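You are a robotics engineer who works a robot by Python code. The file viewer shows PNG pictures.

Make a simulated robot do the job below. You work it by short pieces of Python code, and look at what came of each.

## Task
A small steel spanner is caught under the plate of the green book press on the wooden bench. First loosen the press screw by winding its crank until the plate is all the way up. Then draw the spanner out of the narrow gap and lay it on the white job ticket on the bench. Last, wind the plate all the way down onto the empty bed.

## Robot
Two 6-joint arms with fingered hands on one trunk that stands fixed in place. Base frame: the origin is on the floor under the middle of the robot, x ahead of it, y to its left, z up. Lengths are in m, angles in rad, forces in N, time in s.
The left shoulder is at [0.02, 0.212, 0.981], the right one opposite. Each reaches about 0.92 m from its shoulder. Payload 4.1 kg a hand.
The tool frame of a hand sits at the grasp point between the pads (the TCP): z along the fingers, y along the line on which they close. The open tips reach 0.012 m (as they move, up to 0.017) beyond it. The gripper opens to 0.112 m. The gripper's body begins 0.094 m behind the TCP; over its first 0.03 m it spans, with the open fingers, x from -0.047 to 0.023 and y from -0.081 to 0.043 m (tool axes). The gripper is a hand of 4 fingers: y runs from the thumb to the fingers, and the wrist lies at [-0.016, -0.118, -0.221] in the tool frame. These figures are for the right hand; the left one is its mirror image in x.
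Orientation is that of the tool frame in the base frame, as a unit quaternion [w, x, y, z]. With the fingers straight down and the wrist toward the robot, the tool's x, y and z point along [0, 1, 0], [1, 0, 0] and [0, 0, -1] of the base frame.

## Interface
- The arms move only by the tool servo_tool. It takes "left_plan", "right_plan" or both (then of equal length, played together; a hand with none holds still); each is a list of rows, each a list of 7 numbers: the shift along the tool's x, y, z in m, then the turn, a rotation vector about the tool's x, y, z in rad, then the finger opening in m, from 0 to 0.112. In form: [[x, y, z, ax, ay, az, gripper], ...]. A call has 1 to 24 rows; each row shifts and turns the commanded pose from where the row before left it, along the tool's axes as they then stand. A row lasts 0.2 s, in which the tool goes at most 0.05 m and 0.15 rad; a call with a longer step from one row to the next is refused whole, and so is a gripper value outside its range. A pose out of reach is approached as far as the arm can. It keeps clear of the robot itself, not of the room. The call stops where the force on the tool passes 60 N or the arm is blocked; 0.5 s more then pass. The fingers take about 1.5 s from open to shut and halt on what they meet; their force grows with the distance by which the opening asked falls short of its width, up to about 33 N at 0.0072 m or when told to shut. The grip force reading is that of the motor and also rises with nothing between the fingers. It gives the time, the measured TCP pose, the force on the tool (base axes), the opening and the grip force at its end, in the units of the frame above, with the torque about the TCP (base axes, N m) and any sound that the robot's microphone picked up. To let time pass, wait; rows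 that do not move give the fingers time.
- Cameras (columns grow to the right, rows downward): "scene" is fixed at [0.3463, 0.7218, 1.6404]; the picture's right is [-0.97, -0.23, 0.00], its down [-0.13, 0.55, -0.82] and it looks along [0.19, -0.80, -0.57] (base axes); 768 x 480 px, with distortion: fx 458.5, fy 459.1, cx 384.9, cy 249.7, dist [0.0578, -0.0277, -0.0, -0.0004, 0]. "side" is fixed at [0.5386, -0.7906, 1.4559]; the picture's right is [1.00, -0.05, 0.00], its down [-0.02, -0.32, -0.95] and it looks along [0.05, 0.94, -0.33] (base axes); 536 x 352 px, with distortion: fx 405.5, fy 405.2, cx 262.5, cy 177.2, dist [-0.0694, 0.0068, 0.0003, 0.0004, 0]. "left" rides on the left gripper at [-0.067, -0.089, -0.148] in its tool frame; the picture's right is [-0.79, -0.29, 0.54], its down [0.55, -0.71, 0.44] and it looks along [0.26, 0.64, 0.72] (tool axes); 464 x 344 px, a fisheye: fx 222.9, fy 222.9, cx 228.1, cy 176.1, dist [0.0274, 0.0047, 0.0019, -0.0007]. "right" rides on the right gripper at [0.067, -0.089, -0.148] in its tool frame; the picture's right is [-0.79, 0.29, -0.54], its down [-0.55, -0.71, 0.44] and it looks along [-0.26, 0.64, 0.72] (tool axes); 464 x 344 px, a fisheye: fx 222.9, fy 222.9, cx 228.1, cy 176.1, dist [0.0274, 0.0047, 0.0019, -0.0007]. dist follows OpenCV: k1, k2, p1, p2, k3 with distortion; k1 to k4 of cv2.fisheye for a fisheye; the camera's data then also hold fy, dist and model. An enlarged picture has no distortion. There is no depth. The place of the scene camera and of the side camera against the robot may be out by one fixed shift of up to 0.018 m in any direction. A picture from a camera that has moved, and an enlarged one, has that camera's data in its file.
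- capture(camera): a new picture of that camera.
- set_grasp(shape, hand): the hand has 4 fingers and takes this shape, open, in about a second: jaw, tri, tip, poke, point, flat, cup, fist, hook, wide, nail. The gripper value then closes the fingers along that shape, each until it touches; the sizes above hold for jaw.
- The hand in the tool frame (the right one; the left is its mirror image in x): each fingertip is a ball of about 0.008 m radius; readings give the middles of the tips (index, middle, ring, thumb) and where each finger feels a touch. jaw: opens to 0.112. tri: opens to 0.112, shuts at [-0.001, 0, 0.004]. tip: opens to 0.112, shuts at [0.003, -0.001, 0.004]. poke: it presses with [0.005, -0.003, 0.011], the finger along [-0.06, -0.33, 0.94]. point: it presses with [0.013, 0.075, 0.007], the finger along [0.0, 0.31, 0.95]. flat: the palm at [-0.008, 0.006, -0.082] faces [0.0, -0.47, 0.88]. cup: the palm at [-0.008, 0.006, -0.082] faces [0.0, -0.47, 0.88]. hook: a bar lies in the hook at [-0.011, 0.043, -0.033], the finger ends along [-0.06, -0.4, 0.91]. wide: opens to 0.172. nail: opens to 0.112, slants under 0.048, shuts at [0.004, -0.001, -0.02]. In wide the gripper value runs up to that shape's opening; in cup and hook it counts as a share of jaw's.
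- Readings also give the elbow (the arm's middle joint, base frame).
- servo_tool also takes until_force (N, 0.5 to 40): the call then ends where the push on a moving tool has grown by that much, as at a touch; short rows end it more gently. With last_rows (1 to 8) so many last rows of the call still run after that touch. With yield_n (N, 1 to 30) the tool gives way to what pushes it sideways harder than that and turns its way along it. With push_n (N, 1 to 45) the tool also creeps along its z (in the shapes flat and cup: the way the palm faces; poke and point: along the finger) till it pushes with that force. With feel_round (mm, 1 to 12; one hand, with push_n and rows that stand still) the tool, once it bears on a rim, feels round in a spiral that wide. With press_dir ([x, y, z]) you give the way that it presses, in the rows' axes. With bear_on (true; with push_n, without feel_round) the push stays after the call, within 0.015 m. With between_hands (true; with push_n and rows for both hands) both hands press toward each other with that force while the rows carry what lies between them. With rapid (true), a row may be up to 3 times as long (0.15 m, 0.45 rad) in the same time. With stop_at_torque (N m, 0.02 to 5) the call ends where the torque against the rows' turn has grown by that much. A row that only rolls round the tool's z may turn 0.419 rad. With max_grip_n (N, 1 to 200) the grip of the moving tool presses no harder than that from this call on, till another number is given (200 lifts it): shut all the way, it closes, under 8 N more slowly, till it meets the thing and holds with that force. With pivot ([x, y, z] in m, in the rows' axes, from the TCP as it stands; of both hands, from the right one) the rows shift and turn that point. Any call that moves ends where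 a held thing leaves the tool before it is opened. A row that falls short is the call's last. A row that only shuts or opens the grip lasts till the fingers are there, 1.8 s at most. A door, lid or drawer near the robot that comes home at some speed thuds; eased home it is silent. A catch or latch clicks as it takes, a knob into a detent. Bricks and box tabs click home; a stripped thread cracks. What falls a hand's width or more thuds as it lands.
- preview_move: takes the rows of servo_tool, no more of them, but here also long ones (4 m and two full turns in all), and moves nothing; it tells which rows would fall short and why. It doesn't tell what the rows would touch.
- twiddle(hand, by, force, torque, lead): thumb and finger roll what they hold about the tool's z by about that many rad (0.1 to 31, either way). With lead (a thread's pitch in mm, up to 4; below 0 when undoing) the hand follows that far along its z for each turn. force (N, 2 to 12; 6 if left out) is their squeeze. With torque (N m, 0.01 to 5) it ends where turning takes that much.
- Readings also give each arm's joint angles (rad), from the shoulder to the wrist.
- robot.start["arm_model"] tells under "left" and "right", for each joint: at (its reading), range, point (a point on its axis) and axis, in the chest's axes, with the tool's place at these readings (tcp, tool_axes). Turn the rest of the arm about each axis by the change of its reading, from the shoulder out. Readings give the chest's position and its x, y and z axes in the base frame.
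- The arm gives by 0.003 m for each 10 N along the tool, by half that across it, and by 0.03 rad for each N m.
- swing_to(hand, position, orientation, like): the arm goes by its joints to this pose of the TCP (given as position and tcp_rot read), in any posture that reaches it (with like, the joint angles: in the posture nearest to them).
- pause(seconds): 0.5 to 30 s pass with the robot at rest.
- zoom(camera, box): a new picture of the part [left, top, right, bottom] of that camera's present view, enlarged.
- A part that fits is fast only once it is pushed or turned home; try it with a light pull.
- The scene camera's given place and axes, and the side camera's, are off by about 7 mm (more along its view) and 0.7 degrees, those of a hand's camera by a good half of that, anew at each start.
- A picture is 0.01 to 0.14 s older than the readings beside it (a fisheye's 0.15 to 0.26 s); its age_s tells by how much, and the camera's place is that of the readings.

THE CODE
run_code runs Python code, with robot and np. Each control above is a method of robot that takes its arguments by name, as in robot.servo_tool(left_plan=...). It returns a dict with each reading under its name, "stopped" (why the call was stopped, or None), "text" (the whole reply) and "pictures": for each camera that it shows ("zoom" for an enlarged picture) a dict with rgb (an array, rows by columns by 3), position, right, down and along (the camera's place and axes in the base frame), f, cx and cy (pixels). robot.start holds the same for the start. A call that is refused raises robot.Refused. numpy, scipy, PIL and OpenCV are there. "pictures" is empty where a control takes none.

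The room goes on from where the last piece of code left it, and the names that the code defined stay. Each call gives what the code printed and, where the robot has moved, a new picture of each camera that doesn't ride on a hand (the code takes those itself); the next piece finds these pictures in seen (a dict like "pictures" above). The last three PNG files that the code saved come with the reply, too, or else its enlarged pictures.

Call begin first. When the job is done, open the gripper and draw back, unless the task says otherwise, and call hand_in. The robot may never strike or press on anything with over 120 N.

Request:
begin()

```text
The code runs in /workdir/runs/start0.
clock: 0.0
left_position: [0.3129, 0.075, 1.289]
left_tcp_rot: [-0.001, 0.752, 0.659, -0.001]
left_ft_force: [-0.1, -0.4, -0.6]
left_moment: [-0.01, 0.0, 0.01]
left_finger_gap: 0.1113
left_gripper_force: 0.1
left_shape: jaw
left_fingertips: [[-0.0118, 0.0635, 0.004], [0.0115, 0.0639, 0.004], [0.0345, 0.0639, -0.0003], [0.0002, -0.0638, 0.0019]]
left_joint angles: [-1.155, 0.044, 0.0, 1.47, -0.677, 1.559, 0.894]
left_elbow: [0.0432, 0.2935, 1.3457]
right_position: [0.3354, -0.2054, 1.2889]
right_tcp_rot: [0.001, 0.752, 0.659, 0.0]
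right_ft_force: [-0.2, -0.1, 0.6]
right_moment: [0.03, 0.04, -0.01]
right_finger_gap: 0.1116
right_gripper_force: 0.0
right_shape: jaw
right_fingertips: [[0.0119, 0.0631, 0.0046], [-0.0105, 0.0638, 0.0046], [-0.0342, 0.0637, 0.0001], [0.0005, -0.0641, 0.0021]]
right_joint angles: [-0.934, -0.094, 0.0, 1.508, -0.757, 1.609, 0.867]
right_elbow: [0.021, -0.3414, 1.3309]
chest position: [-0.0008, -0.0002, 0.9797]
chest axes: [[1.0, 0.0, 0.0], [0.0, 1.0, 0.0], [0.0, 0.0, 1.0]]
at 0 s; pictures: scene, side
```

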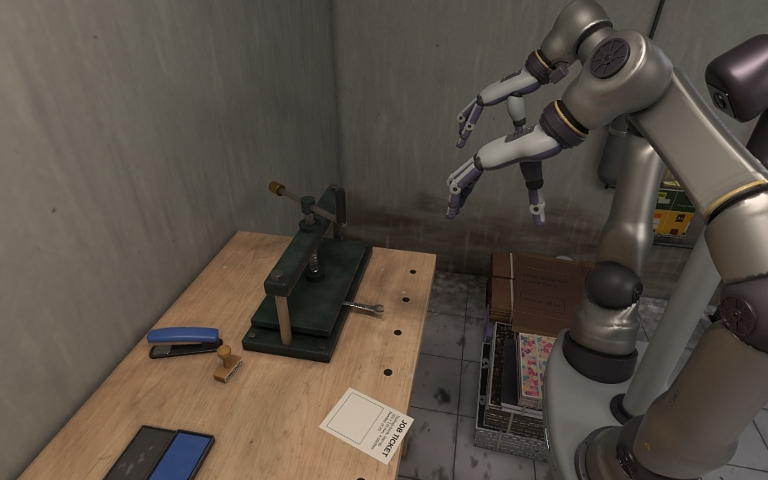

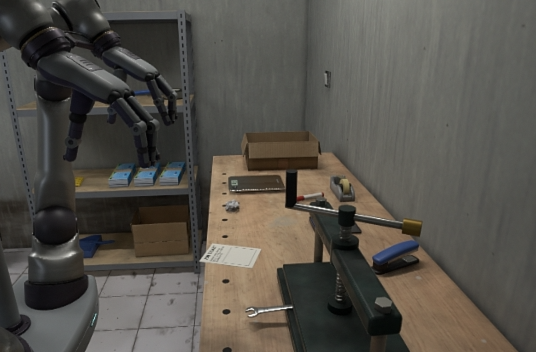

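```python
import numpy as np, cv2
from PIL import Image
print(robot.start.keys())
for k,v in robot.start['pictures'].items():
    print(k, {a:(b if a!='rgb' else b.shape) for a,b in v.items()})
print(robot.start['arm_model'])
z1=robot.zoom(camera='scene', box=[230,160,410,370])
z2=robot.zoom(camera='side', box=[230,155,440,350])
print({a:(b if a!='rgb' else b.shape) for a,b in z1['pictures']['zoom'].items()})
print(z1['text'])
```

```text
dict_keys(['stopped', 'text', 'clock', 'left_position', 'left_tcp_rot', 'left_ft_force', 'left_moment', 'left_finger_gap', 'left_gripper_force', 'left_shape', 'left_fingertips', 'left_joint angles', 'left_elbow', 'right_position', 'right_tcp_rot', 'right_ft_force', 'right_moment', 'right_finger_gap', 'right_gripper_force', 'right_shape', 'right_fingertips', 'right_joint angles', 'right_elbow', 'chest position', 'chest axes', 'pictures', 'arm_model'])
scene {'position': array([0.3463, 0.7218, 1.6404]), 'right': array([-0.9726, -0.2324,  0.    ]), 'down': array([-0.1322,  0.5532, -0.8225]), 'along': array([ 0.1911, -0.8   , -0.5688]), 'f': 458.5, 'cx': 384.9, 'cy': 249.7, 'fy': 459.1, 'dist': array([ 0.0578, -0.0277, -0.    , -0.0004,  0.    ]), 'model': 'radial', 'age_s': 0.042, 'rgb': (480, 768, 3)}
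right {'position': array([ 0.2542, -0.1273,  1.4377]), 'right': array([ 0.181 , -0.8228,  0.5387]), 'down': array([-0.7763, -0.4559, -0.4354]), 'along': array([ 0.6038, -0.3394, -0.7212]), 'f': 222.9, 'cx': 228.1, 'cy': 176.1, 'fy': 222.9, 'dist': array([ 0.0274,  0.0047,  0.0019, -0.0007]), 'model': 'fisheye', 'age_s': 0.203, 'rgb': (344, 464, 3)}
left {'position': array([0.2155, 0.0201, 1.4376]), 'right': array([-0.3865, -0.7492, -0.538 ]), 'down': array([-0.6341,  0.6394, -0.4348]), 'along': array([ 0.6697,  0.1731, -0.7222]), 'f': 222.9, 'cx': 228.1, 'cy': 176.1, 'fy': 222.9, 'dist': array([ 0.0274,  0.0047,  0.0019, -0.0007]), 'model': 'fisheye', 'age_s': 0.18, 'rgb': (344, 464, 3)}
side {'position': array([ 0.5386, -0.7906,  1.4559]), 'right': array([ 0.9987, -0.0516,  0.    ]), 'down': array([-0.0168, -0.3247, -0.9457]), 'along': array([ 0.0488,  0.9444, -0.3251]), 'f': 405.5, 'cx': 262.5, 'cy': 177.2, 'fy': 405.2, 'dist': array([-0.0694,  0.0068,  0.0003,  0.0004,  0.    ]), 'model': 'radial', 'age_s': 0.024, 'rgb': (352, 536, 3)}
{'left': {'at': [-1.15523, 0.04433, 0.0, 1.46922, -0.67754, 1.55788, 0.89326], 'range': [[-2.25147, 2.25147], [-1.46608, 2.05949], [0.0, 0.0], [0.03491, 2.56563], [-2.86234, 2.86234], [-2.00713, 2.00713], [-3.00197, 3.00197]], 'point': [[0.02, 0.1566, -0.1514], [0.02, 0.2119, 0.0], [0.022, 0.2459, 0.1064], [0.0413, 0.2935, 0.3644], [0.0767, 0.2324, 0.4307], [0.1973, 0.1061, 0.5301], [0.2391, 0.1007, 0.4742]], 'axis': [[0.0, 0.3429, 0.9394], [0.9149, 0.3792, -0.1384], [0.0, 0.0, 0.0], [0.9149, 0.3792, -0.1384], [-0.403, 0.8385, -0.3668], [0.6984, 0.5408, 0.4689], [-0.5967, 0.0781, 0.7987]], 'slides': [False, False, False, False, False, False, False], 'tcp': [0.3124, 0.0744, 0.3088], 'tool_axes': [[0.1298, 0.9915, 0.0], [0.9916, -0.1298,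 -0.0001], [-0.0001, 0.0, -1.0]]}, 'right': {'at': [-0.93323, -0.09338, 0.0, 1.50762, -0.75695, 1.60832, 0.86813], 'range': [[-2.25147, 2.25147], [-1.46608, 2.05949], [0.0, 0.0], [0.03491, 2.56563], [-2.86234, 2.86234], [-2.00713, 2.00713], [-3.00197, 3.00197]], 'point': [[0.02, -0.1566, -0.1514], [0.02, -0.2119, 0.0], [0.0138, -0.2579, 0.1016], [0.0209, -0.3391, 0.3517], [0.0703, -0.2935, 0.4215], [0.2152, -0.2063, 0.5301], [0.2569, -0.2118, 0.4742]], 'axis': [[0.0, 0.3429, -0.9394], [-0.8035, 0.5592, 0.2041], [0.0, 0.0, 0.0], [-0.8035, 0.5592, 0.2041], [0.588, 0.6921, 0.4186], [-0.5204, 0.7199, -0.4593], [0.5967, -0.0782, -0.7987]], 'slides': [False, False, False, False, False, False, False], 'tcp': [0.3345, -0.2053, 0.3088], 'tool_axes': [[0.1298, 0.9915, -0.0001], [0.9915, -0.1298, -0.0001], [-0.0001, -0.0001, -1.0]]}}
{'position': array([0.3463, 0.7218, 1.6404]), 'right': array([-0.9726, -0.2324,  0.    ]), 'down': array([-0.1322,  0.5532, -0.8225]), 'along': array([ 0.1911, -0.8   , -0.5688]), 'f': 1052.4, 'cx': 531.7, 'cy': 205.1, 'age_s': 0.042, 'rgb': (480, 768, 3)}
2.30 times; it has an f, cx and cy of its own
at 0 s; pictures: 002_zoom.png, 003_zoom.png
```

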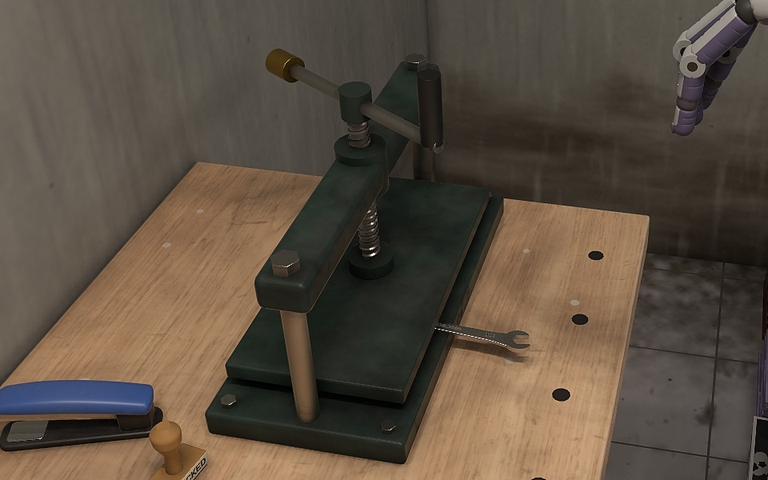

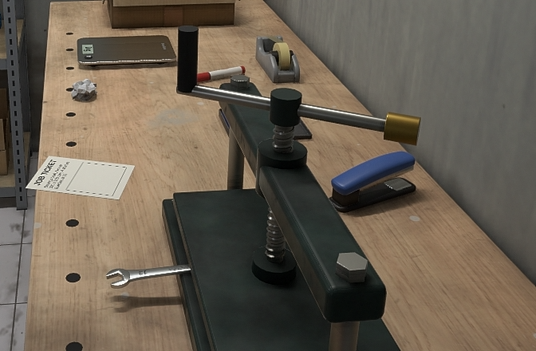

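```python
from scipy.spatial.transform import Rotation as Rot
def ray(p,u,v):
    fy=p.get('fy',p['f'])
    K=np.array([[p['f'],0,p['cx']],[0,fy,p['cy']],[0,0,1.]])
    pt=np.array([[[u,v]]],float)
    if p.get('model')=='fisheye':
        x,y=cv2.fisheye.undistortPoints(pt,K,np.array(p['dist'],float).reshape(4,1))[0,0]
    elif 'dist' in p:
        x,y=cv2.undistortPoints(pt,K,np.array(p['dist'],float))[0,0]
    else:
        x,y=(u-p['cx'])/p['f'],(v-p['cy'])/fy
    d=x*np.array(p['right'])+y*np.array(p['down'])+np.array(p['along'])
    return np.array(p['position'],float), d/np.linalg.norm(d)
def proj(p,X):
    X=np.atleast_2d(X)-np.array(p['position'])
    c=np.stack([X@np.array(p['right']),X@np.array(p['down']),X@np.array(p['along'])],1)
    fy=p.get('fy',p['f'])
    K=np.array([[p['f'],0,p['cx']],[0,fy,p['cy']],[0,0,1.]])
    if p.get('model')=='fisheye':
        return cv2.fisheye.projectPoints(c.reshape(-1,1,3),np.zeros(3),np.zeros(3),K,np.array(p['dist'],float).reshape(4,1))[0].reshape(-1,2)
    d=np.array(p['dist'],float) if 'dist' in p else np.zeros(5)
    return cv2.projectPoints(c,np.zeros(3),np.zeros(3),K,d)[0].reshape(-1,2)
def tri(*obs):
    A=np.zeros((3,3));b=np.zeros(3);rs=[]
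    for p,u,v in obs:
        o,d=ray(p,u,v);M=np.eye(3)-np.outer(d,d);A+=M;b+=M@o;rs.append((o,M))
    X=np.linalg.solve(A,b)
    return X.round(4),[round(float(np.linalg.norm(M@(X-o))),4) for o,M in rs]
def onz(p,u,v,z):
    o,d=ray(p,u,v);return (o+d*(z-o[2])/d[2]).round(4)
Z1=z1['pictures']['zoom'];Z2=z2['pictures']['zoom']
print('handle top',tri((Z1,429,68),(Z2,188,28)))
print('handle bot',tri((Z1,432,146),(Z2,186,89)))
print('hub top',tri((Z1,355,88),(Z2,286,93)))
print('brass',tri((Z1,284,65),(Z2,402,129)))
print('bolt L',tri((Z1,286,258),(Z2,240,79)))
print('bolt R',tri((Z1,415,58),(Z2,351,260)))
print('spanner jaw',tri((Z1,518,340),(Z2,119,277)))
print('spanner in',tri((Z1,437,326),(Z2,190,268)))
S=robot.start['pictures']
print('ticket',tri((S['scene'],349,388),(S['side'],261,249)),tri((S['scene'],319,427),(S['side'],261,249)))
z3=robot.zoom(camera='scene', box=[250,165,370,240])
z4=robot.zoom(camera='side', box=[275,160,430,260])
im=Image.fromarray(np.hstack([S['left']['rgb'],S['right']['rgb']])).resize((1856,688),Image.LANCZOS);im.save('hands.png')
Image.fromarray(z3['pictures']['zoom']['rgb']).save('a.png');Image.fromarray(z4['pictures']['zoom']['rgb']).save('b.png')
```

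```text
handle top (array([ 0.6288, -0.062 ,  1.2158]), [0.003, 0.003])
handle bot (array([ 0.6285, -0.054 ,  1.1407]), [0.0037, 0.0037])
hub top (array([ 0.7255, -0.1141,  1.1582]), [0.0049, 0.0049])
brass (array([ 0.8276, -0.1724,  1.1422]), [0.0048, 0.0048])
bolt L (array([0.7176, 0.0796, 1.0964]), [0.0036, 0.0036])
bolt R (array([ 0.7346, -0.3087,  1.0936]), [0.0048, 0.0048])
spanner jaw (array([ 0.5521, -0.0707,  0.9046]), [0.0019, 0.0019])
spanner in (array([ 0.6385, -0.0661,  0.9105]), [0.0021, 0.0021])
ticket (array([0.5668, 0.1726, 0.9159]), [0.018, 0.018]) (array([0.587 , 0.2443, 0.8804]), [0.0007, 0.0007])
at 0 s; pictures: hands.png, a.png, b.png
```

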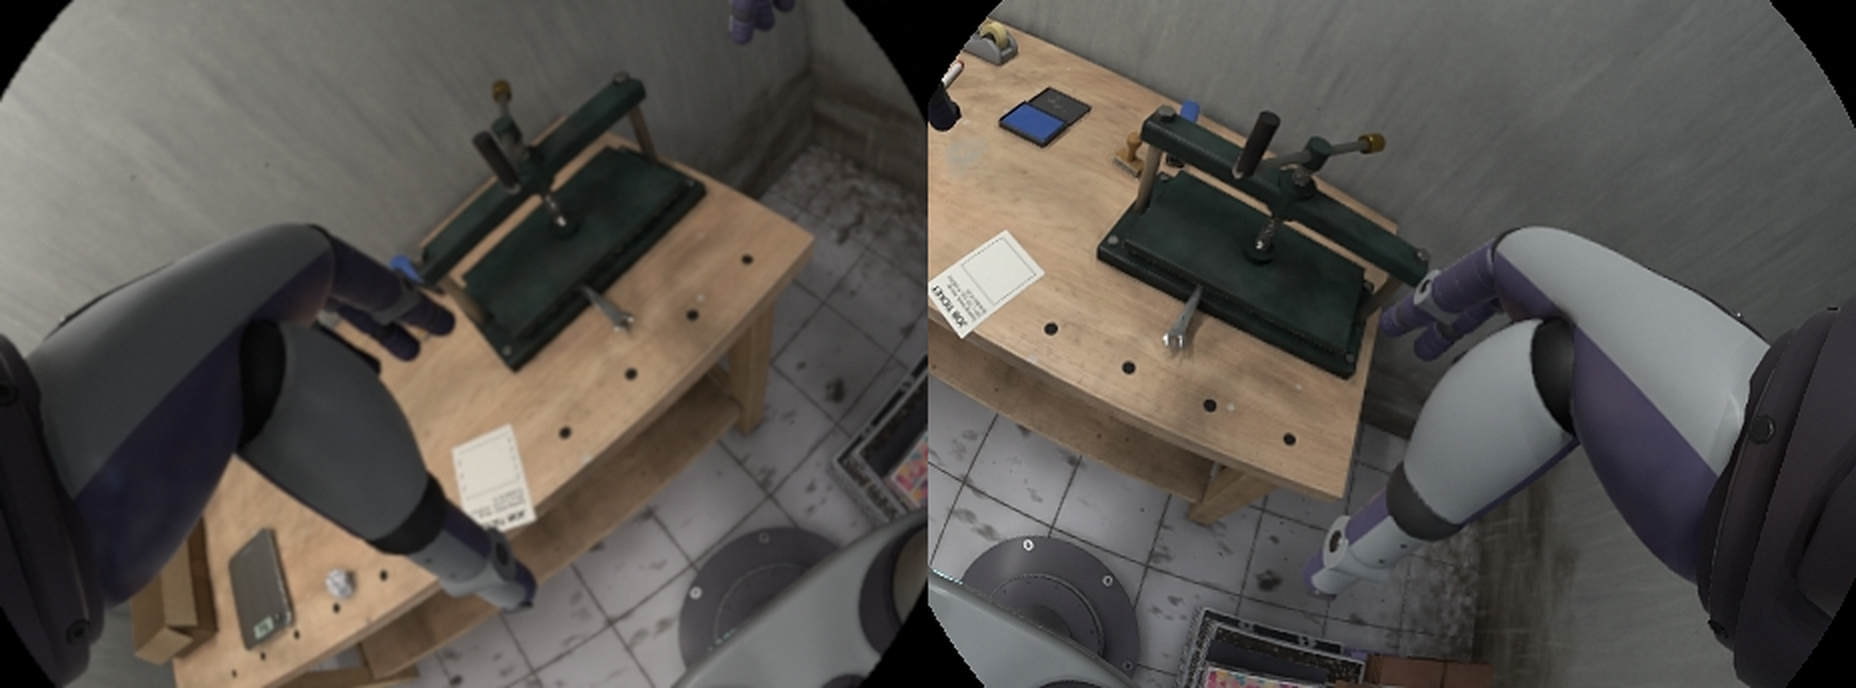

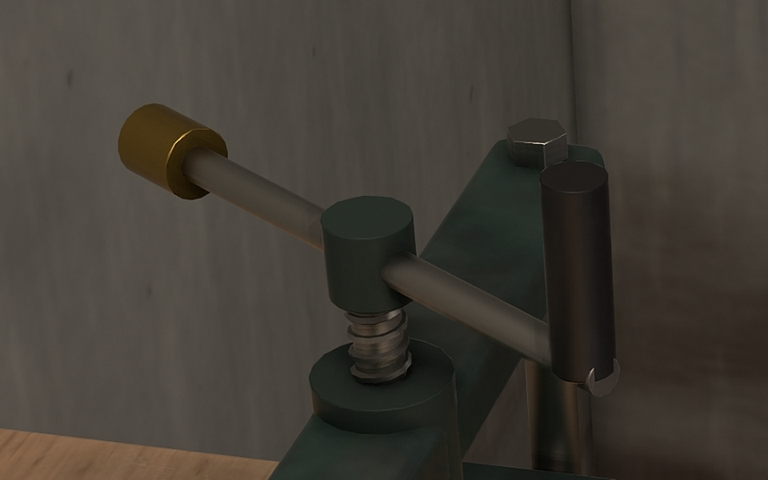

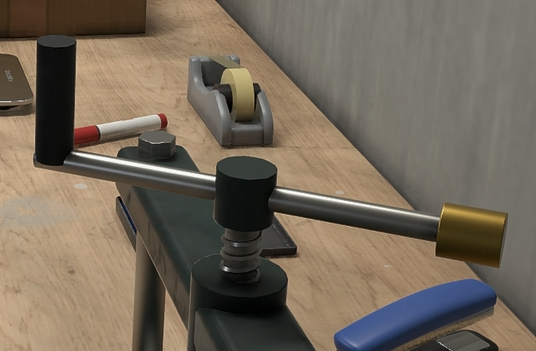

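```python
from scipy.optimize import least_squares
AM=robot.start['arm_model'];CH=np.array(robot.start['chest position'])
def fk(h,q,allp=False):
    m=AM[h];R=np.eye(3);t=np.zeros(3);pts=[]
    for i in range(7):
        a=np.array(m['axis'][i]);p=np.array(m['point'][i])
        pts.append(R@p+t+CH)
        if np.linalg.norm(a)<.5: continue
        Ri=Rot.from_rotvec(a/np.linalg.norm(a)*(q[i]-m['at'][i])).as_matrix()
        t=t+R@(p-Ri@p);R=R@Ri
    P=R@np.array(m['tcp'])+t+CH;RR=R@np.array(m['tool_axes']).T
    return (P,RR,np.array(pts)) if allp else (P,RR)
IDX=[0,1,3,4,5,6]
def ik(h,P,R,q0):
    rg=np.array(AM[h]['range'])[IDX]
    def f(x):
        q=np.zeros(7);q[IDX]=x;p,r=fk(h,q)
        return np.r_[p-P,0.2*Rot.from_matrix(r@R.T).as_rotvec()]
    s=least_squares(f,np.clip(np.array(q0)[IDX],rg[:,0]+1e-3,rg[:,1]-1e-3),bounds=(rg[:,0],rg[:,1]))
    q=np.zeros(7);q[IDX]=s.x
    return q,np.linalg.norm(s.fun)
def q2R(q): return Rot.from_quat([q[1],q[2],q[3],q[0]]).as_matrix()
def R2q(R):
    q=Rot.from_matrix(R).as_quat();return [float(q[3]),float(q[0]),float(q[1]),float(q[2])]
def Rshake(yaw,pitch,roll=0):
    R0=np.array([[0,0,1],[0,-1,0],[1,0,0.]])  # columns x=up,y=-Y,z=+X
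    return Rot.from_euler('z',yaw,degrees=True).as_matrix()@Rot.from_euler('y',pitch,degrees=True).as_matrix()@R0@Rot.from_euler('z',roll,degrees=True).as_matrix()
C=np.array([0.726,-0.114]);RAD=0.113
qr0=np.array(robot.start['right_joint angles'])
np.set_printoptions(precision=3,suppress=True,linewidth=160)
for yaw,pitch in [(35,10),(35,15),(35,20),(35,25),(20,15)]:
  for z in (1.195,1.235):
    print(yaw,pitch,z)
    q=np.array([0.3,-0.3,0,1.2,0,0.5,0.])
    for a in range(180,540,60):
        P=np.r_[C+RAD*np.array([np.cos(np.radians(a)),np.sin(np.radians(a))]),z]
        q,e=ik('right',P,Rshake(yaw,pitch),q if a>180 else qr0)
        print('  ',a,q,round(e,4),fk('right',q,True)[2][3])
z5=robot.zoom(camera='side', box=[315,215,375,320])
z6=robot.zoom(camera='scene', box=[325,280,405,330])
```

```text
35 10 1.195
   180 [-0.405  0.217  0.     1.912 -1.753  0.544  3.002] 0.0644 [ 0.126 -0.291  1.329]
   240 [-0.136  0.27   0.     1.757 -1.851  0.294  3.002] 0.0556 [ 0.152 -0.315  1.314]
   300 [-0.091  0.593  0.     1.324 -1.865  0.226  3.002] 0.0362 [ 0.256 -0.291  1.258]
   360 [-0.234  0.855  0.     1.018 -1.83   0.354  3.002] 0.0199 [ 0.316 -0.22   1.208]
   420 [-0.431  0.803  0.     1.18  -1.763  0.569  3.002] 0.0338 [ 0.285 -0.177  1.24 ]
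   480 [-0.542  0.504  0.     1.62  -1.701  0.677  3.002] 0.0589 [ 0.2   -0.215  1.307]
35 10 1.235
   180 [-0.432  0.2    0.     1.87  -1.752  0.562  3.002] 0.0509 [ 0.119 -0.292  1.331]
   240 [-0.16   0.251  0.     1.718 -1.845  0.303  3.002] 0.0425 [ 0.145 -0.314  1.317]
   300 [-0.111  0.576  0.     1.286 -1.86   0.231  3.002] 0.0237 [ 0.251 -0.288  1.263]
   360 [-0.249  0.839  0.     0.98  -1.83   0.355  3.002] 0.0072 [ 0.311 -0.218  1.214]
   420 [-0.445  0.786  0.     1.141 -1.769  0.568  3.002] 0.021 [ 0.28  -0.177  1.245]
   480 [-0.562  0.487  0.     1.579 -1.707  0.689  3.002] 0.0457 [ 0.194 -0.216  1.31 ]
35 15 1.195
   180 [-0.412  0.222  0.     1.924 -1.769  0.572  3.002] 0.0489 [ 0.127 -0.29   1.329]
   240 [-0.142  0.27   0.     1.772 -1.881  0.323  3.002] 0.0407 [ 0.152 -0.314  1.314]
   300 [-0.096  0.584  0.     1.349 -1.899  0.252  3.002] 0.0218 [ 0.254 -0.291  1.26 ]
   360 [-0.236  0.835  0.     1.061 -1.859  0.373  3.002] 0.0057 [ 0.311 -0.223  1.213]
   420 [-0.432  0.789  0.     1.215 -1.783  0.581  3.002] 0.0187 [ 0.282 -0.179  1.243]
   480 [-0.546  0.503  0.     1.637 -1.713  0.696  3.002] 0.0431 [ 0.2   -0.215  1.307]
35 15 1.235
   180 [-0.438  0.204  0.     1.883 -1.769  0.588  3.002] 0.0353 [ 0.12  -0.29   1.331]
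   240 [-0.164  0.25   0.     1.734 -1.876  0.329  3.002] 0.0276 [ 0.145 -0.313  1.317]
   300 [-0.114  0.566  0.     1.312 -1.894  0.255  3.002] 0.0093 [ 0.248 -0.289  1.266]
   360 [-0.276  0.841  0.     0.955 -1.651  0.391  2.787] 0.0 [ 0.309 -0.211  1.216]
   420 [-0.445  0.771  0.     1.178 -1.789  0.579  3.002] 0.0059 [ 0.277 -0.18   1.249]
   480 [-0.565  0.485  0.     1.597 -1.719  0.707  3.002] 0.0299 [ 0.193 -0.216  1.311]
35 20 1.195
   180 [-0.419  0.226  0.     1.936 -1.784  0.599  3.002] 0.0333 [ 0.128 -0.288  1.329]
   240 [-0.146  0.269  0.     1.787 -1.911  0.349  3.002] 0.0257 [ 0.152 -0.314  1.314]
   300 [-0.099  0.576  0.     1.372 -1.932  0.277  3.002] 0.0073 [ 0.251 -0.291  1.262]
   360 [-0.267  0.843  0.     1.02  -1.647  0.413  2.755] 0.0 [ 0.311 -0.213  1.214]
   420 [-0.432  0.777  0.     1.247 -1.802  0.593  3.002] 0.0034 [ 0.28  -0.182  1.246]
   480 [-0.55   0.503  0.     1.653 -1.724  0.715  3.002] 0.0273 [ 0.199 -0.214  1.307]
35 20 1.235
   180 [-0.444  0.207  0.     1.896 -1.783  0.613  3.002] 0.0197 [ 0.12  -0.289  1.331]
   240 [-0.167  0.249  0.     1.749 -1.906  0.352  3.002] 0.0126 [ 0.144 -0.313  1.317]
   300 [-0.14   0.565  0.     1.307 -1.749  0.293  2.825] 0.0 [ 0.247 -0.283  1.268]
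   360 [-0.33   0.902  0.     0.76  -1.242  0.502  2.319] 0.0 [ 0.317 -0.186  1.205]
   420 [-0.468  0.781  0.     1.13  -1.644  0.607  2.824] 0.0 [ 0.276 -0.172  1.248]
   480 [-0.568  0.484  0.     1.614 -1.73   0.724  3.002] 0.0141 [ 0.192 -0.216  1.311]
35 25 1.195
   180 [-0.425  0.231  0.     1.948 -1.797  0.625  3.002] 0.0177 [ 0.129 -0.287  1.329]
   240 [-0.15   0.269  0.     1.802 -1.939  0.374  3.002] 0.0106 [ 0.152 -0.313  1.315]
   300 [-0.133  0.579  0.     1.355 -1.73   0.321  2.77 ] 0.0 [ 0.251 -0.283  1.264]
   360 [-0.317  0.896  0.     0.85  -1.281  0.515  2.335] 0.0 [ 0.317 -0.19   1.205]
   420 [-0.461  0.794  0.     1.177 -1.618  0.627  2.782] 0.0 [ 0.28  -0.171  1.245]
   480 [-0.554  0.503  0.     1.669 -1.734  0.733  3.002] 0.0115 [ 0.199 -0.214  1.308]
35 25 1.235
   180 [-0.449  0.211  0.     1.908 -1.797  0.637  3.002] 0.004 [ 0.121 -0.288  1.331]
   240 [-0.18   0.25   0.     1.753 -1.87   0.38   2.939] 0.0 [ 0.145 -0.311  1.318]
   300 [-0.204  0.594  0.     1.199 -1.337  0.396  2.374] 0.0 [ 0.253 -0.266  1.267]
   360 [-0.369  1.024  0.     0.426 -0.942  0.684  1.925] 0.0047 [ 0.333 -0.154  1.174]
   420 [-0.505  0.826  0.     0.985 -1.397  0.679  2.523] 0.0 [ 0.28  -0.154  1.241]
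   480 [-0.574  0.485  0.     1.62  -1.718  0.742  2.977] 0.0 [ 0.192 -0.214  1.311]
20 15 1.195
   180 [-0.554  0.316  0.     1.839 -1.626  0.933  3.002] 0.0565 [ 0.147 -0.255  1.329]
   240 [-0.292  0.324  0.     1.75  -1.748  0.705  3.002] 0.046 [ 0.166 -0.288  1.315]
   300 [-0.223  0.636  0.     1.324 -1.791  0.634  3.002] 0.025 [ 0.263 -0.256  1.26 ]
   360 [-0.34   0.926  0.     0.962 -1.776  0.726  3.002] 0.0042 [ 0.32  -0.179  1.199]
   420 [-0.531  0.924  0.     1.041 -1.696  0.93   3.002] 0.0156 [ 0.294 -0.127  1.219]
   480 [-0.659  0.636  0.     1.478 -1.592  1.054  3.002] 0.0465 [ 0.217 -0.164  1.293]
20 15 1.235
   180 [-0.58   0.302  0.     1.794 -1.637  0.958  3.002] 0.0425 [ 0.141 -0.255  1.331]
   240 [-0.316  0.307  0.     1.71  -1.753  0.72   3.002] 0.0326 [ 0.159 -0.287  1.318]
   300 [-0.239  0.618  0.     1.287 -1.798  0.635  3.002] 0.0122 [ 0.257 -0.254  1.265]
   360 [-0.371  0.951  0.     0.804 -1.64   0.733  2.822] 0.0 [ 0.321 -0.166  1.195]
   420 [-0.541  0.897  0.     1.018 -1.715  0.917  3.002] 0.0024 [ 0.288 -0.13   1.227]
   480 [-0.675  0.618  0.     1.439 -1.611  1.064  3.002] 0.0327 [ 0.211 -0.165  1.298]
at 0 s; pictures: 006_zoom.png, 007_zoom.png
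```

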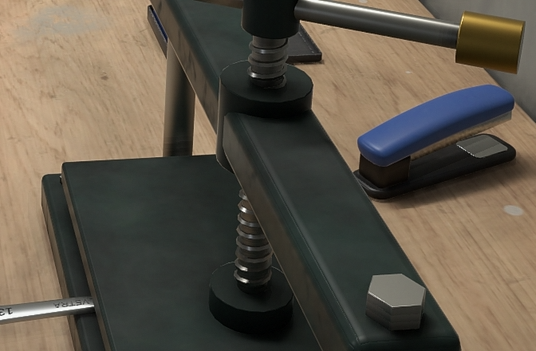

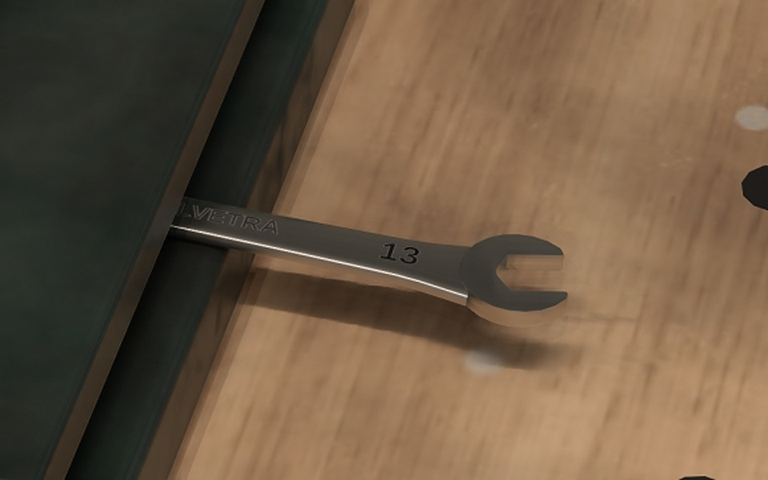

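```python
import time
rng=np.random.default_rng(0)
def allik(h,P,R,n=14):
    rg=np.array(AM[h]['range']);sol=[]
    for i in range(n):
        q,e=ik(h,P,R,rng.uniform(rg[:,0],rg[:,1]))
        if e<1e-4 and not any(np.abs(q-s).max()<.02 for s in sol): sol.append(q)
    return sol
def circ(a,z,C=C,RAD=RAD): return np.r_[C+RAD*np.array([np.cos(np.radians(a)),np.sin(np.radians(a))]),z]
t=time.time()
for h,yaw,pitch,roll in [('right',35,20,0),('right',10,20,0),('left',-45,15,180),('left',-45,15,0)]:
    print(h,yaw,pitch,roll)
    R=Rshake(yaw,pitch,roll)
    for s in allik(h,circ(150,1.195),R):
        q=s;Q=[];E=[];EL=[]
        for a in range(150,511,30):
            q,e=ik(h,circ(a,1.195),R,q);Q.append(q);E.append(e);EL.append(fk(h,q,True)[2][3])
        Q=np.array(Q);print('  min',Q.min(0),'max',Q.max(0),'err',round(max(E),4),'elbow',np.min(EL,0),np.max(EL,0))
print(time.time()-t)
```

```text
right 35 20 0
  min [-0.497  0.195  0.     1.157 -2.539  0.262 -3.002] max [-0.017  0.81   0.     2.064 -2.012  0.737 -2.671] err 0.0198 elbow [ 0.125 -0.326  1.219] [ 0.306 -0.197  1.326]
  min [-0.554  0.226  0.     0.484  1.497 -0.688 -1.426] max [-0.05   0.931  0.     1.647  2.443 -0.238 -0.321] err 0.0 elbow [ 0.133 -0.314  1.184] [ 0.333 -0.177  1.328]
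right 10 20 0
  min [-0.696  0.385  0.     0.035  1.504 -1.242 -1.018] max [-0.291  1.212  0.     1.509  1.935 -0.857 -0.177] err 0.0155 elbow [ 0.17  -0.257  1.128] [ 0.352 -0.065  1.32 ]
  min [-0.685  0.345  0.     1.088 -1.969  0.865 -3.002] max [-0.254  0.953  0.     1.973 -1.699  1.259 -2.855] err 0.0368 elbow [ 0.163 -0.273  1.202] [ 0.317 -0.122  1.322]
left -45 15 180
  min [-0.754  0.478  0.     0.785 -2.421  0.364 -3.002] max [-0.351  1.156  0.     1.88  -1.954  0.796 -2.631] err 0.0351 elbow [0.193 0.064 1.15 ] [0.334 0.238 1.311]
  min [-0.801  0.51   0.     0.035  1.401 -1.352 -1.691] max [-0.347  1.311  0.     1.466  2.668 -0.542 -0.146] err 0.1125 elbow [0.188 0.034 1.101] [0.358 0.194 1.313]
left -45 15 0
  min [-0.395  0.688  0.     0.411 -2.181 -1.356 -0.042] max [-0.075  1.235  0.     1.28  -1.969 -0.846  0.397] err 0.0951 elbow [0.274 0.114 1.102] [0.371 0.257 1.253]
  min [-0.521  0.743  0.     0.048  0.785  0.923 -2.711] max [-0.193  1.244  0.     0.81   0.943  1.475 -2.377] err 0.1051 elbow [0.276 0.075 1.112] [0.363 0.218 1.251]
4.129620313644409
at 0 s; pictures: none, as the robot has not moved
```

```python
qs=np.array([-0.5,0.4,0,1.5,1.9,-0.6,-0.9])
for yaw,pitch in [(25,15),(25,20),(30,15),(30,20),(20,15),(25,10)]:
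  for z in (1.195,1.24):
    R=Rshake(yaw,pitch);q=qs;Q=[];E=[]
    for a in range(150,511,30):
        q,e=ik('right',circ(a,z),R,q);Q.append(q);E.append(e)
    Q=np.array(Q);print(yaw,pitch,z,'min',Q.min(0),'max',Q.max(0),'err',round(max(E),4))
ST={}
def upd(r):
    for k,v in r.items():
        if k.startswith('left_') or k.startswith('right_') or k=='clock': ST[k]=v
    return r
upd(robot.start)
def pose(h): return np.array(ST[h+'_position']),q2R(ST[h+'_tcp_rot'])
def rows_to(P0,R0,P1,R1,g,step=0.03,rstep=0.12,n=None):
    rv=Rot.from_matrix(R0.T@R1).as_rotvec()
    if n is None: n=max(1,int(np.ceil(max(np.linalg.norm(P1-P0)/step,np.linalg.norm(rv)/rstep))))
    rows=[];R=R0.copy();dR=Rot.from_rotvec(rv/n).as_matrix()
    for i in range(n):
        rows.append([*map(float,R.T@((P1-P0)/n)),*map(float,rv/n),float(g)]);R=R@dR
    return rows
def show(r,h):
    print('t',r.get('clock'),'stop',r['stopped'],'P',np.round(r[h+'_position'],4).tolist(),'F',r[h+'_ft_force'],'M',r[h+'_moment'],'gap',r[h+'_finger_gap'],'gf',r[h+'_gripper_force'])
def move(h,P1,R1=None,g=0.112,step=0.03,rstep=0.12,quiet=False,**kw):
    P0,R0=pose(h)
    if R1 is None:R1=R0
    rows=rows_to(P0,R0,np.array(P1,float),R1,g,step,rstep)
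    for i in range(0,len(rows),24):
        r=upd(robot.servo_tool(**{h+'_plan':rows[i:i+24]},**kw))
        if r['stopped']:break
    if not quiet: show(r,h)
    return r
r=move('left',[0.30,0.32,1.22])
print(r['text'])
```

```text
25 15 1.195 min [-0.632  0.275  0.     0.507  1.306 -0.92  -0.892] max [-0.18   0.969  0.     1.681  1.959 -0.464 -0.032] err 0.0
25 15 1.24 min [-0.643  0.246  0.     0.054  1.481 -0.916 -1.299] max [-0.18   1.094  0.     1.556  2.275 -0.486 -0.238] err 0.0003
25 20 1.195 min [-0.624  0.272  0.     0.34   1.486 -0.921 -1.151] max [-0.169  1.025  0.     1.612  2.144 -0.501 -0.238] err 0.0
25 20 1.24 min [-0.635  0.251  0.     0.045  1.626 -0.943 -1.371] max [-0.176  1.108  0.     1.485  2.302 -0.539 -0.437] err 0.0098
30 15 1.195 min [-0.601  0.248  0.     0.565  1.279 -0.804 -1.   ] max [-0.125  0.925  0.     1.705  2.072 -0.336 -0.039] err 0.0
30 15 1.24 min [-0.609  0.22   0.     0.274  1.489 -0.799 -1.312] max [-0.122  0.99   0.     1.578  2.335 -0.353 -0.275] err 0.0
30 20 1.195 min [-0.591  0.246  0.     0.429  1.487 -0.807 -1.245] max [-0.113  0.967  0.     1.635  2.251 -0.371 -0.275] err 0.0
30 20 1.24 min [-0.6    0.225  0.     0.035  1.66  -0.976 -1.498] max [-0.122  1.097  0.     1.508  2.445 -0.421 -0.485] err 0.0122
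20 15 1.195 min [-0.66   0.307  0.     0.394  1.334 -1.031 -0.845] max [-0.225  1.034  0.     1.654  1.896 -0.588 -0.026] err 0.0
20 15 1.24 min [-0.672  0.279  0.     0.035  1.476 -1.029 -1.178] max [-0.23   1.139  0.     1.53   2.135 -0.614 -0.212] err 0.0056
25 10 1.195 min [-0.64   0.285  0.     0.609  1.109 -0.947 -0.624] max [-0.199  0.946  0.     1.747  1.751 -0.454  0.177] err 0.0
25 10 1.24 min [-0.651  0.249  0.     0.387  1.304 -0.919 -0.937] max [-0.193  0.984  0.     1.625  2.013 -0.449 -0.031] err 0.0
t 2.3 stop None P [0.2985, 0.3185, 1.2187] F [0.5, -0.2, -0.3] M [0.03, 0.03, 0.01] gap 0.1113 gf 0.1
clock: 2.3
left_position: [0.2985, 0.3185, 1.2187]
left_tcp_rot: [0.001, 0.752, 0.66, -0.001]
left_ft_force: [0.5, -0.2, -0.3]
left_moment: [0.03, 0.03, 0.01]
left_finger_gap: 0.1113
left_gripper_force: 0.1
left_shape: jaw
left_fingertips: [[-0.0118, 0.0635, 0.004], [0.0115, 0.0639, 0.004], [0.0345, 0.0639, -0.0003], [0.0002, -0.0638, 0.0019]]
left_joint angles: [-0.497, -0.386, 0.0, 1.756, -0.496, 1.302, 0.269]
left_elbow: [-0.0713, 0.3842, 1.3025]
right_position: [0.3354, -0.2055, 1.2889]
right_tcp_rot: [0.001, 0.752, 0.659, 0.0]
right_ft_force: [0.2, 0.7, -0.7]
right_moment: [-0.01, -0.01, 0.0]
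right_finger_gap: 0.1116
right_gripper_force: 0.2
right_shape: jaw
right_fingertips: [[0.0119, 0.0631, 0.0046], [-0.0105, 0.0638, 0.0046], [-0.0342, 0.0637, 0.0001], [0.0005, -0.0641, 0.0021]]
right_joint angles: [-0.934, -0.094, 0.0, 1.508, -0.757, 1.607, 0.867]
right_elbow: [0.021, -0.3414, 1.3309]
left joints allow a turn about the tool's z of: [1.396, -1.396]
chest position: [-0.0008, -0.0002, 0.9797]
chest axes: [[1.0, 0.0, 0.0], [0.0, 1.0, 0.0], [0.0, 0.0, 1.0]]
at 2 s; pictures: scene, side
```

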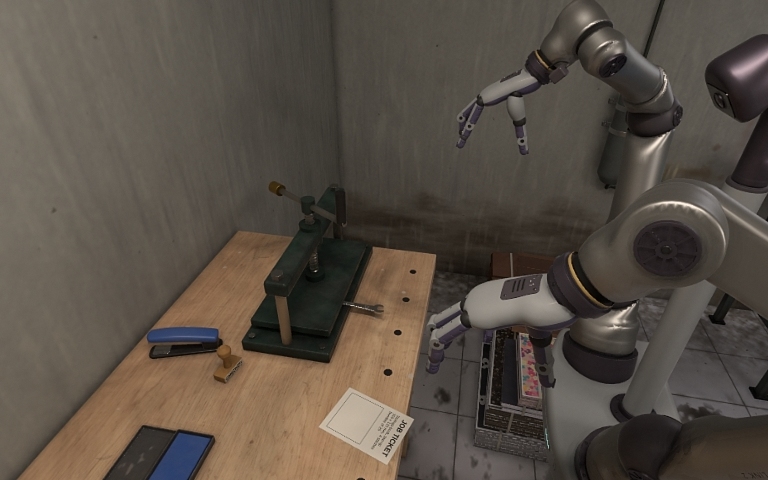

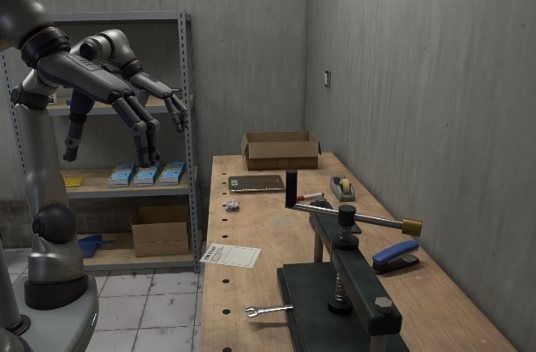

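```python
RG=Rshake(27,15)
Pp=np.array([0.47,-0.14,1.28])
q1,e=ik('right',Pp,RG,qs);print(q1,e)
q0=np.array(ST['right_joint angles'])
for s in np.linspace(0,1,11):
    P,R,pts=fk('right',q0+(q1-q0)*s,True);print(round(s,1),P,R[:,2],pts[5])
```

```text
[-0.748 -0.076  0.     1.841  1.6   -0.986 -0.359] 2.341160891183296e-09
0.0 [ 0.334 -0.205  1.289] [ 0.001  0.    -1.   ] [ 0.214 -0.207  1.51 ]
0.1 [ 0.339 -0.128  1.276] [-0.017  0.189 -0.982] [ 0.228 -0.203  1.489]
0.2 [ 0.335 -0.056  1.282] [-0.043  0.402 -0.915] [ 0.239 -0.198  1.466]
0.3 [0.33  0.002 1.307] [-0.058  0.614 -0.787] [ 0.247 -0.193  1.442]
0.4 [0.334 0.039 1.344] [-0.04   0.797 -0.603] [ 0.251 -0.186  1.419]
0.5 [0.351 0.053 1.382] [ 0.033  0.922 -0.385] [ 0.252 -0.178  1.396]
0.6 [0.381 0.042 1.411] [ 0.174  0.969 -0.175] [ 0.25  -0.17   1.375]
0.7 [0.419 0.01  1.418] [ 0.37   0.929 -0.024] [ 0.245 -0.161  1.357]
0.8 [ 0.455 -0.037  1.398] [0.587 0.809 0.022] [ 0.238 -0.151  1.342]
0.9 [ 0.475 -0.089  1.349] [ 0.771  0.634 -0.06 ] [ 0.23  -0.142  1.33 ]
1.0 [ 0.47 -0.14  1.28] [ 0.861  0.439 -0.259] [ 0.222 -0.134  1.321]
at 2 s; pictures: none, as the robot has not moved
```

```python
try:
    r=upd(robot.swing_to(hand='right',position=Pp.tolist(),orientation=R2q(RG),like=q1.tolist()))
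    print(r['text'])
    r=upd(robot.set_grasp(shape='tri',hand='right'));print(r['right_fingertips'])
except robot.Refused as e: print('refused',e)
def cap(cam,fn=None,sc=2):
    p=robot.capture(camera=cam)['pictures'][cam]
    if fn: Image.fromarray(p['rgb']).resize((p['rgb'].shape[1]*sc,p['rgb'].shape[0]*sc),Image.LANCZOS).save(fn)
    return p
def zm(cam,box,fn=None):
    p=robot.zoom(camera=cam,box=[int(b) for b in box])['pictures']['zoom']
    if fn: Image.fromarray(p['rgb']).save(fn)
    return p
H1=cap('right','r.png')
```

```text
clock: 6.0
left_position: [0.2987, 0.318, 1.2188]
left_tcp_rot: [-0.001, 0.752, 0.659, 0.0]
left_ft_force: [0.0, 1.0, -0.3]
left_moment: [0.0, 0.02, 0.02]
left_finger_gap: 0.1113
left_gripper_force: 0.1
left_shape: jaw
left_fingertips: [[-0.0118, 0.0635, 0.004], [0.0115, 0.0639, 0.004], [0.0345, 0.0639, -0.0003], [0.0002, -0.0638, 0.0019]]
left_joint angles: [-0.503, -0.386, 0.0, 1.758, -0.501, 1.304, 0.274]
left_elbow: [-0.0713, 0.3842, 1.3025]
right_position: [0.4703, -0.1409, 1.2794]
right_tcp_rot: [-0.144, 0.77, 0.184, 0.593]
right_ft_force: [0.2, 0.1, 0.0]
right_moment: [0.0, 0.03, 0.02]
right_finger_gap: 0.1119
right_gripper_force: 0.0
right_shape: jaw
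right_fingertips: [[0.0119, 0.0631, 0.0046], [-0.0105, 0.0638, 0.0046], [-0.0342, 0.0637, 0.0001], [0.0005, -0.0641, 0.0021]]
right_joint angles: [-0.75, -0.077, 0.0, 1.847, 1.597, -0.988, -0.349]
right_elbow: [0.0232, -0.3362, 1.3317]
chest position: [-0.0008, -0.0002, 0.9797]
chest axes: [[1.0, 0.0, 0.0], [0.0, 1.0, 0.0], [0.0, 0.0, 1.0]]
[[0.0119, 0.0631, 0.0046], [-0.0105, 0.0638, 0.0046], [-0.0272, -0.0194, -0.0375], [0.0005, -0.0641, 0.0021]]
at 7 s; pictures: scene, side, r.png
```

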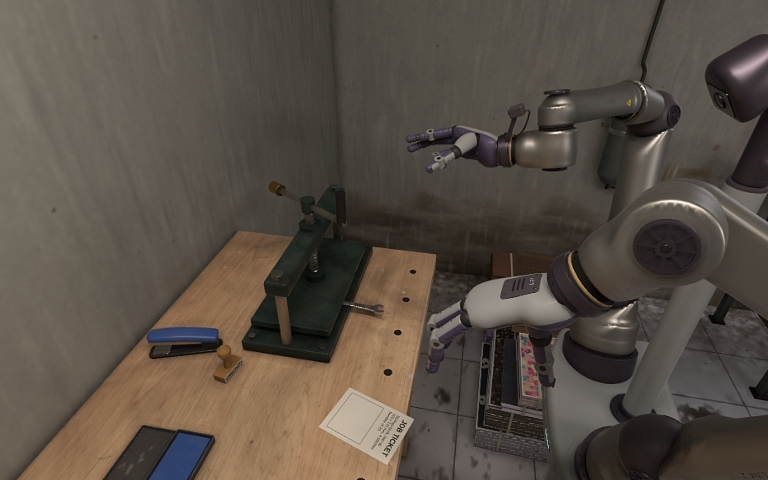

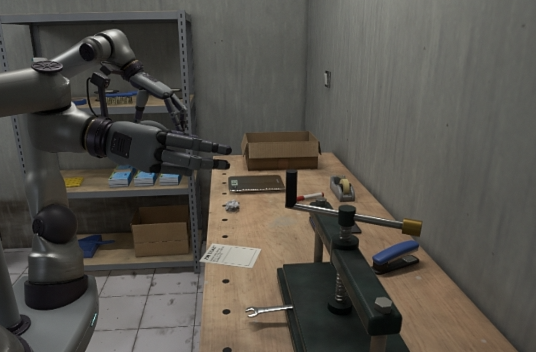

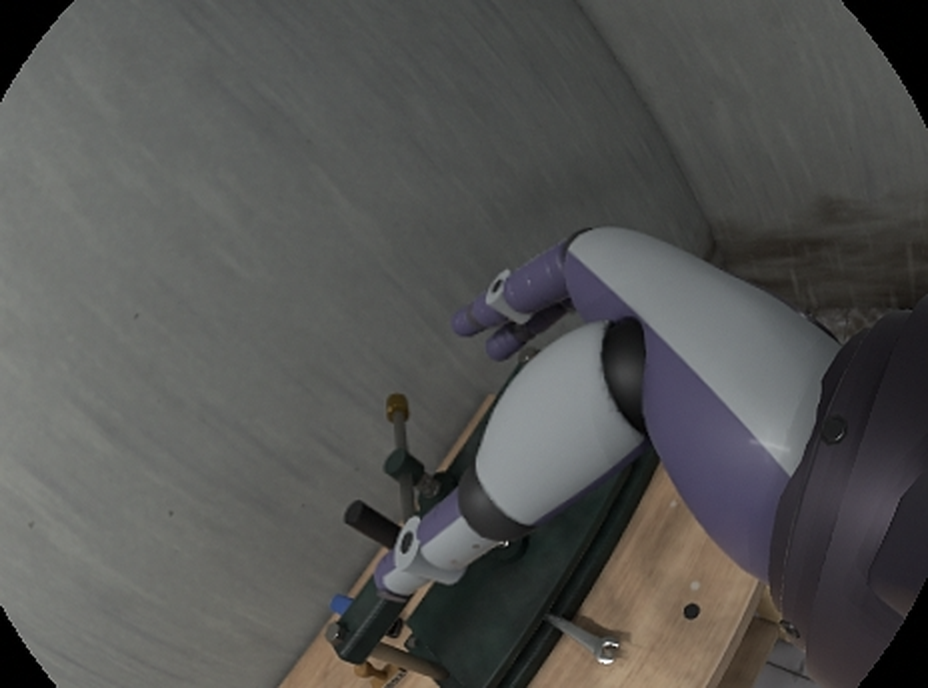

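```python
r=upd(robot.servo_tool(right_plan=[[0,0,0,0,0,0,0.022]]))
print(r['right_fingertips'],r['right_finger_gap'])
H2=cap('right','r.png')
P,R=pose('right');tips=P+np.array(r['right_fingertips'])@R.T
def mark(p,pts,fn,col=(255,0,0)):
    im=p['rgb'].copy()
    for u,v in proj(p,pts): cv2.drawMarker(im,(int(round(u)),int(round(v))),col,cv2.MARKER_CROSS,7,1)
    Image.fromarray(im).save(fn)
def around(cam,X,w,p0=None):
    p0=p0 or S[cam]
    u,v=proj(p0,X)[0];H,W=p0['rgb'].shape[:2];h=w*H/W
    return zm(cam,[max(0,u-w/2),max(0,v-h/2),min(W,u+w/2),min(H,v+h/2)])
A=around('scene',P-0.03*R[:,2],130);B=around('side',P-0.03*R[:,2],130)
mark(A,tips,'a.png');mark(B,tips,'b.png');print(proj(A,tips),proj(B,tips))
```

```text
[[0.0074, 0.0159, 0.0044], [-0.0113, 0.0174, 0.003], [-0.027, -0.0226, -0.046], [-0.0004, -0.0158, 0.0023]] 0.0209
[[275.685 238.087]
 [289.265 283.818]
 [469.964 322.065]
 [314.573 291.927]] [[372.647 178.978]
 [361.67  224.873]
 [205.161 224.392]
 [334.336 179.013]]
at 9 s; pictures: scene, side, r.png, a.png, b.png
```

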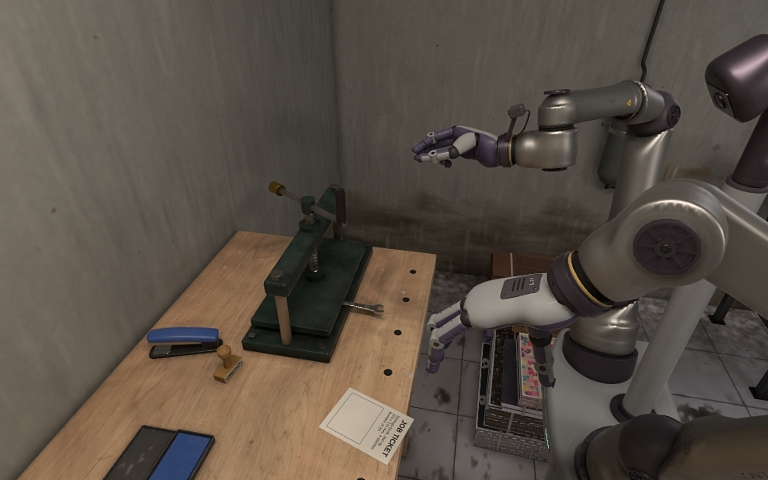

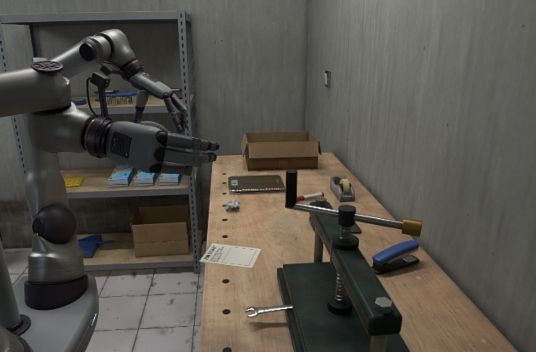

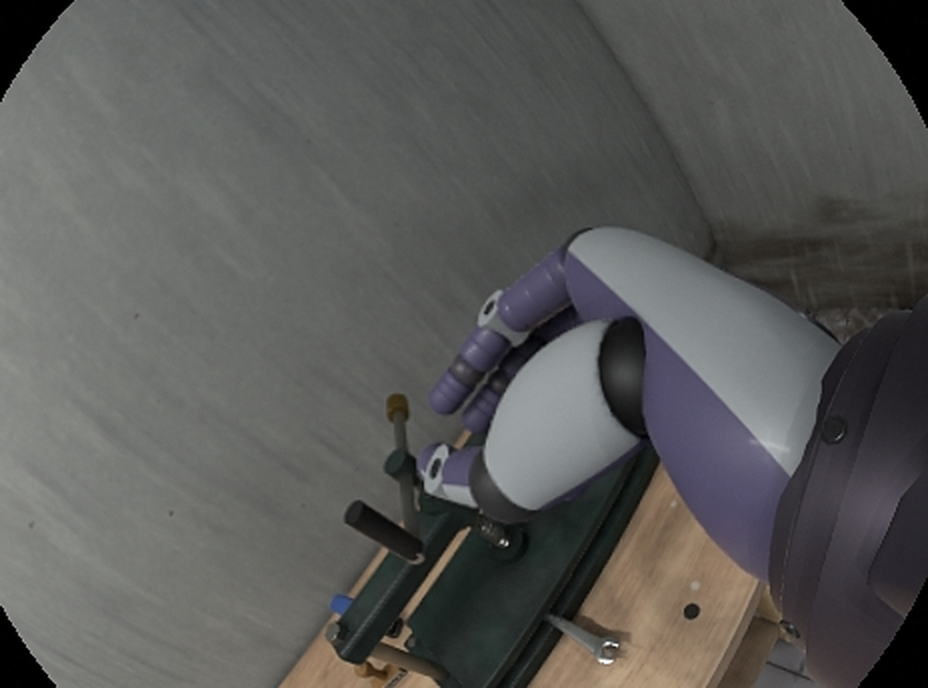

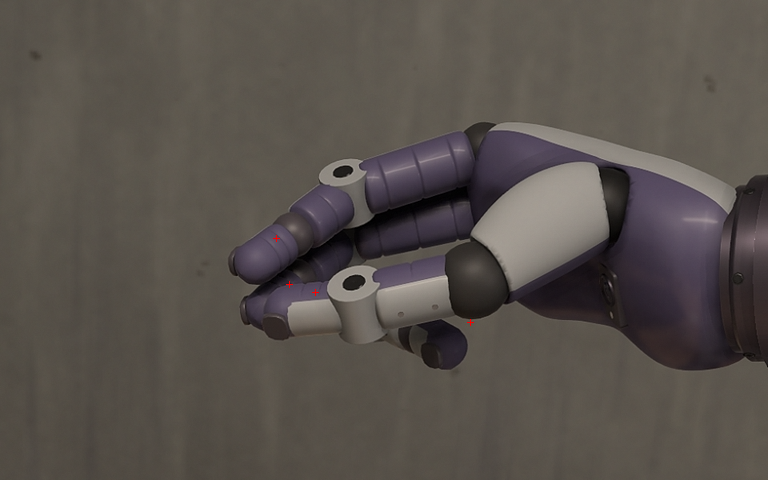

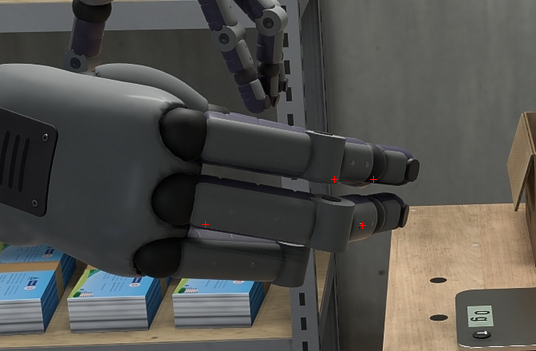

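```python
CAL={'scene':[],'side':[],'right':[]}
CAL['scene']+=[(A,tips[0],(251,262)),(A,tips[2],(443,346))]
CAL['side']+=[(B,tips[0],(400,167)),(B,tips[1],(391,212))]
Hd=np.array([0.617,-0.060,1.19])
r=move('right',Hd-0.07*RG[:,2]+[0,0,0.0],RG,g=0.05)
P,R=pose('right');tips=P+np.array(r['right_fingertips'])@R.T
H3=cap('right')
A2=around('scene',Hd+[0.03,0,-0.01],170);B2=around('side',Hd+[0.03,0,-0.01],160)
mark(A2,tips,'a.png');mark(B2,tips,'b.png');print(proj(A2,tips),proj(B2,tips))
C2=zm('right',[130,120,330,300]);mark(C2,tips,'r.png');print(proj(C2,tips))
```

```text
t 10.5 stop None P [0.5526, -0.0922, 1.2072] F [-0.1, 0.0, 0.2] M [0.01, 0.0, 0.02] gap 0.0497 gf 0.0
[[569.628 133.036]
 [582.808 167.298]
 [721.451 215.916]
 [612.029 215.552]] [[151.143 156.603]
 [141.523 190.387]
 [ 12.022 183.208]
 [ 87.065 138.211]]
[[226.47  171.855]
 [259.516 192.725]
 [349.512 294.645]
 [197.422 316.697]]
at 11 s; pictures: scene, side, a.png, b.png, r.png
```

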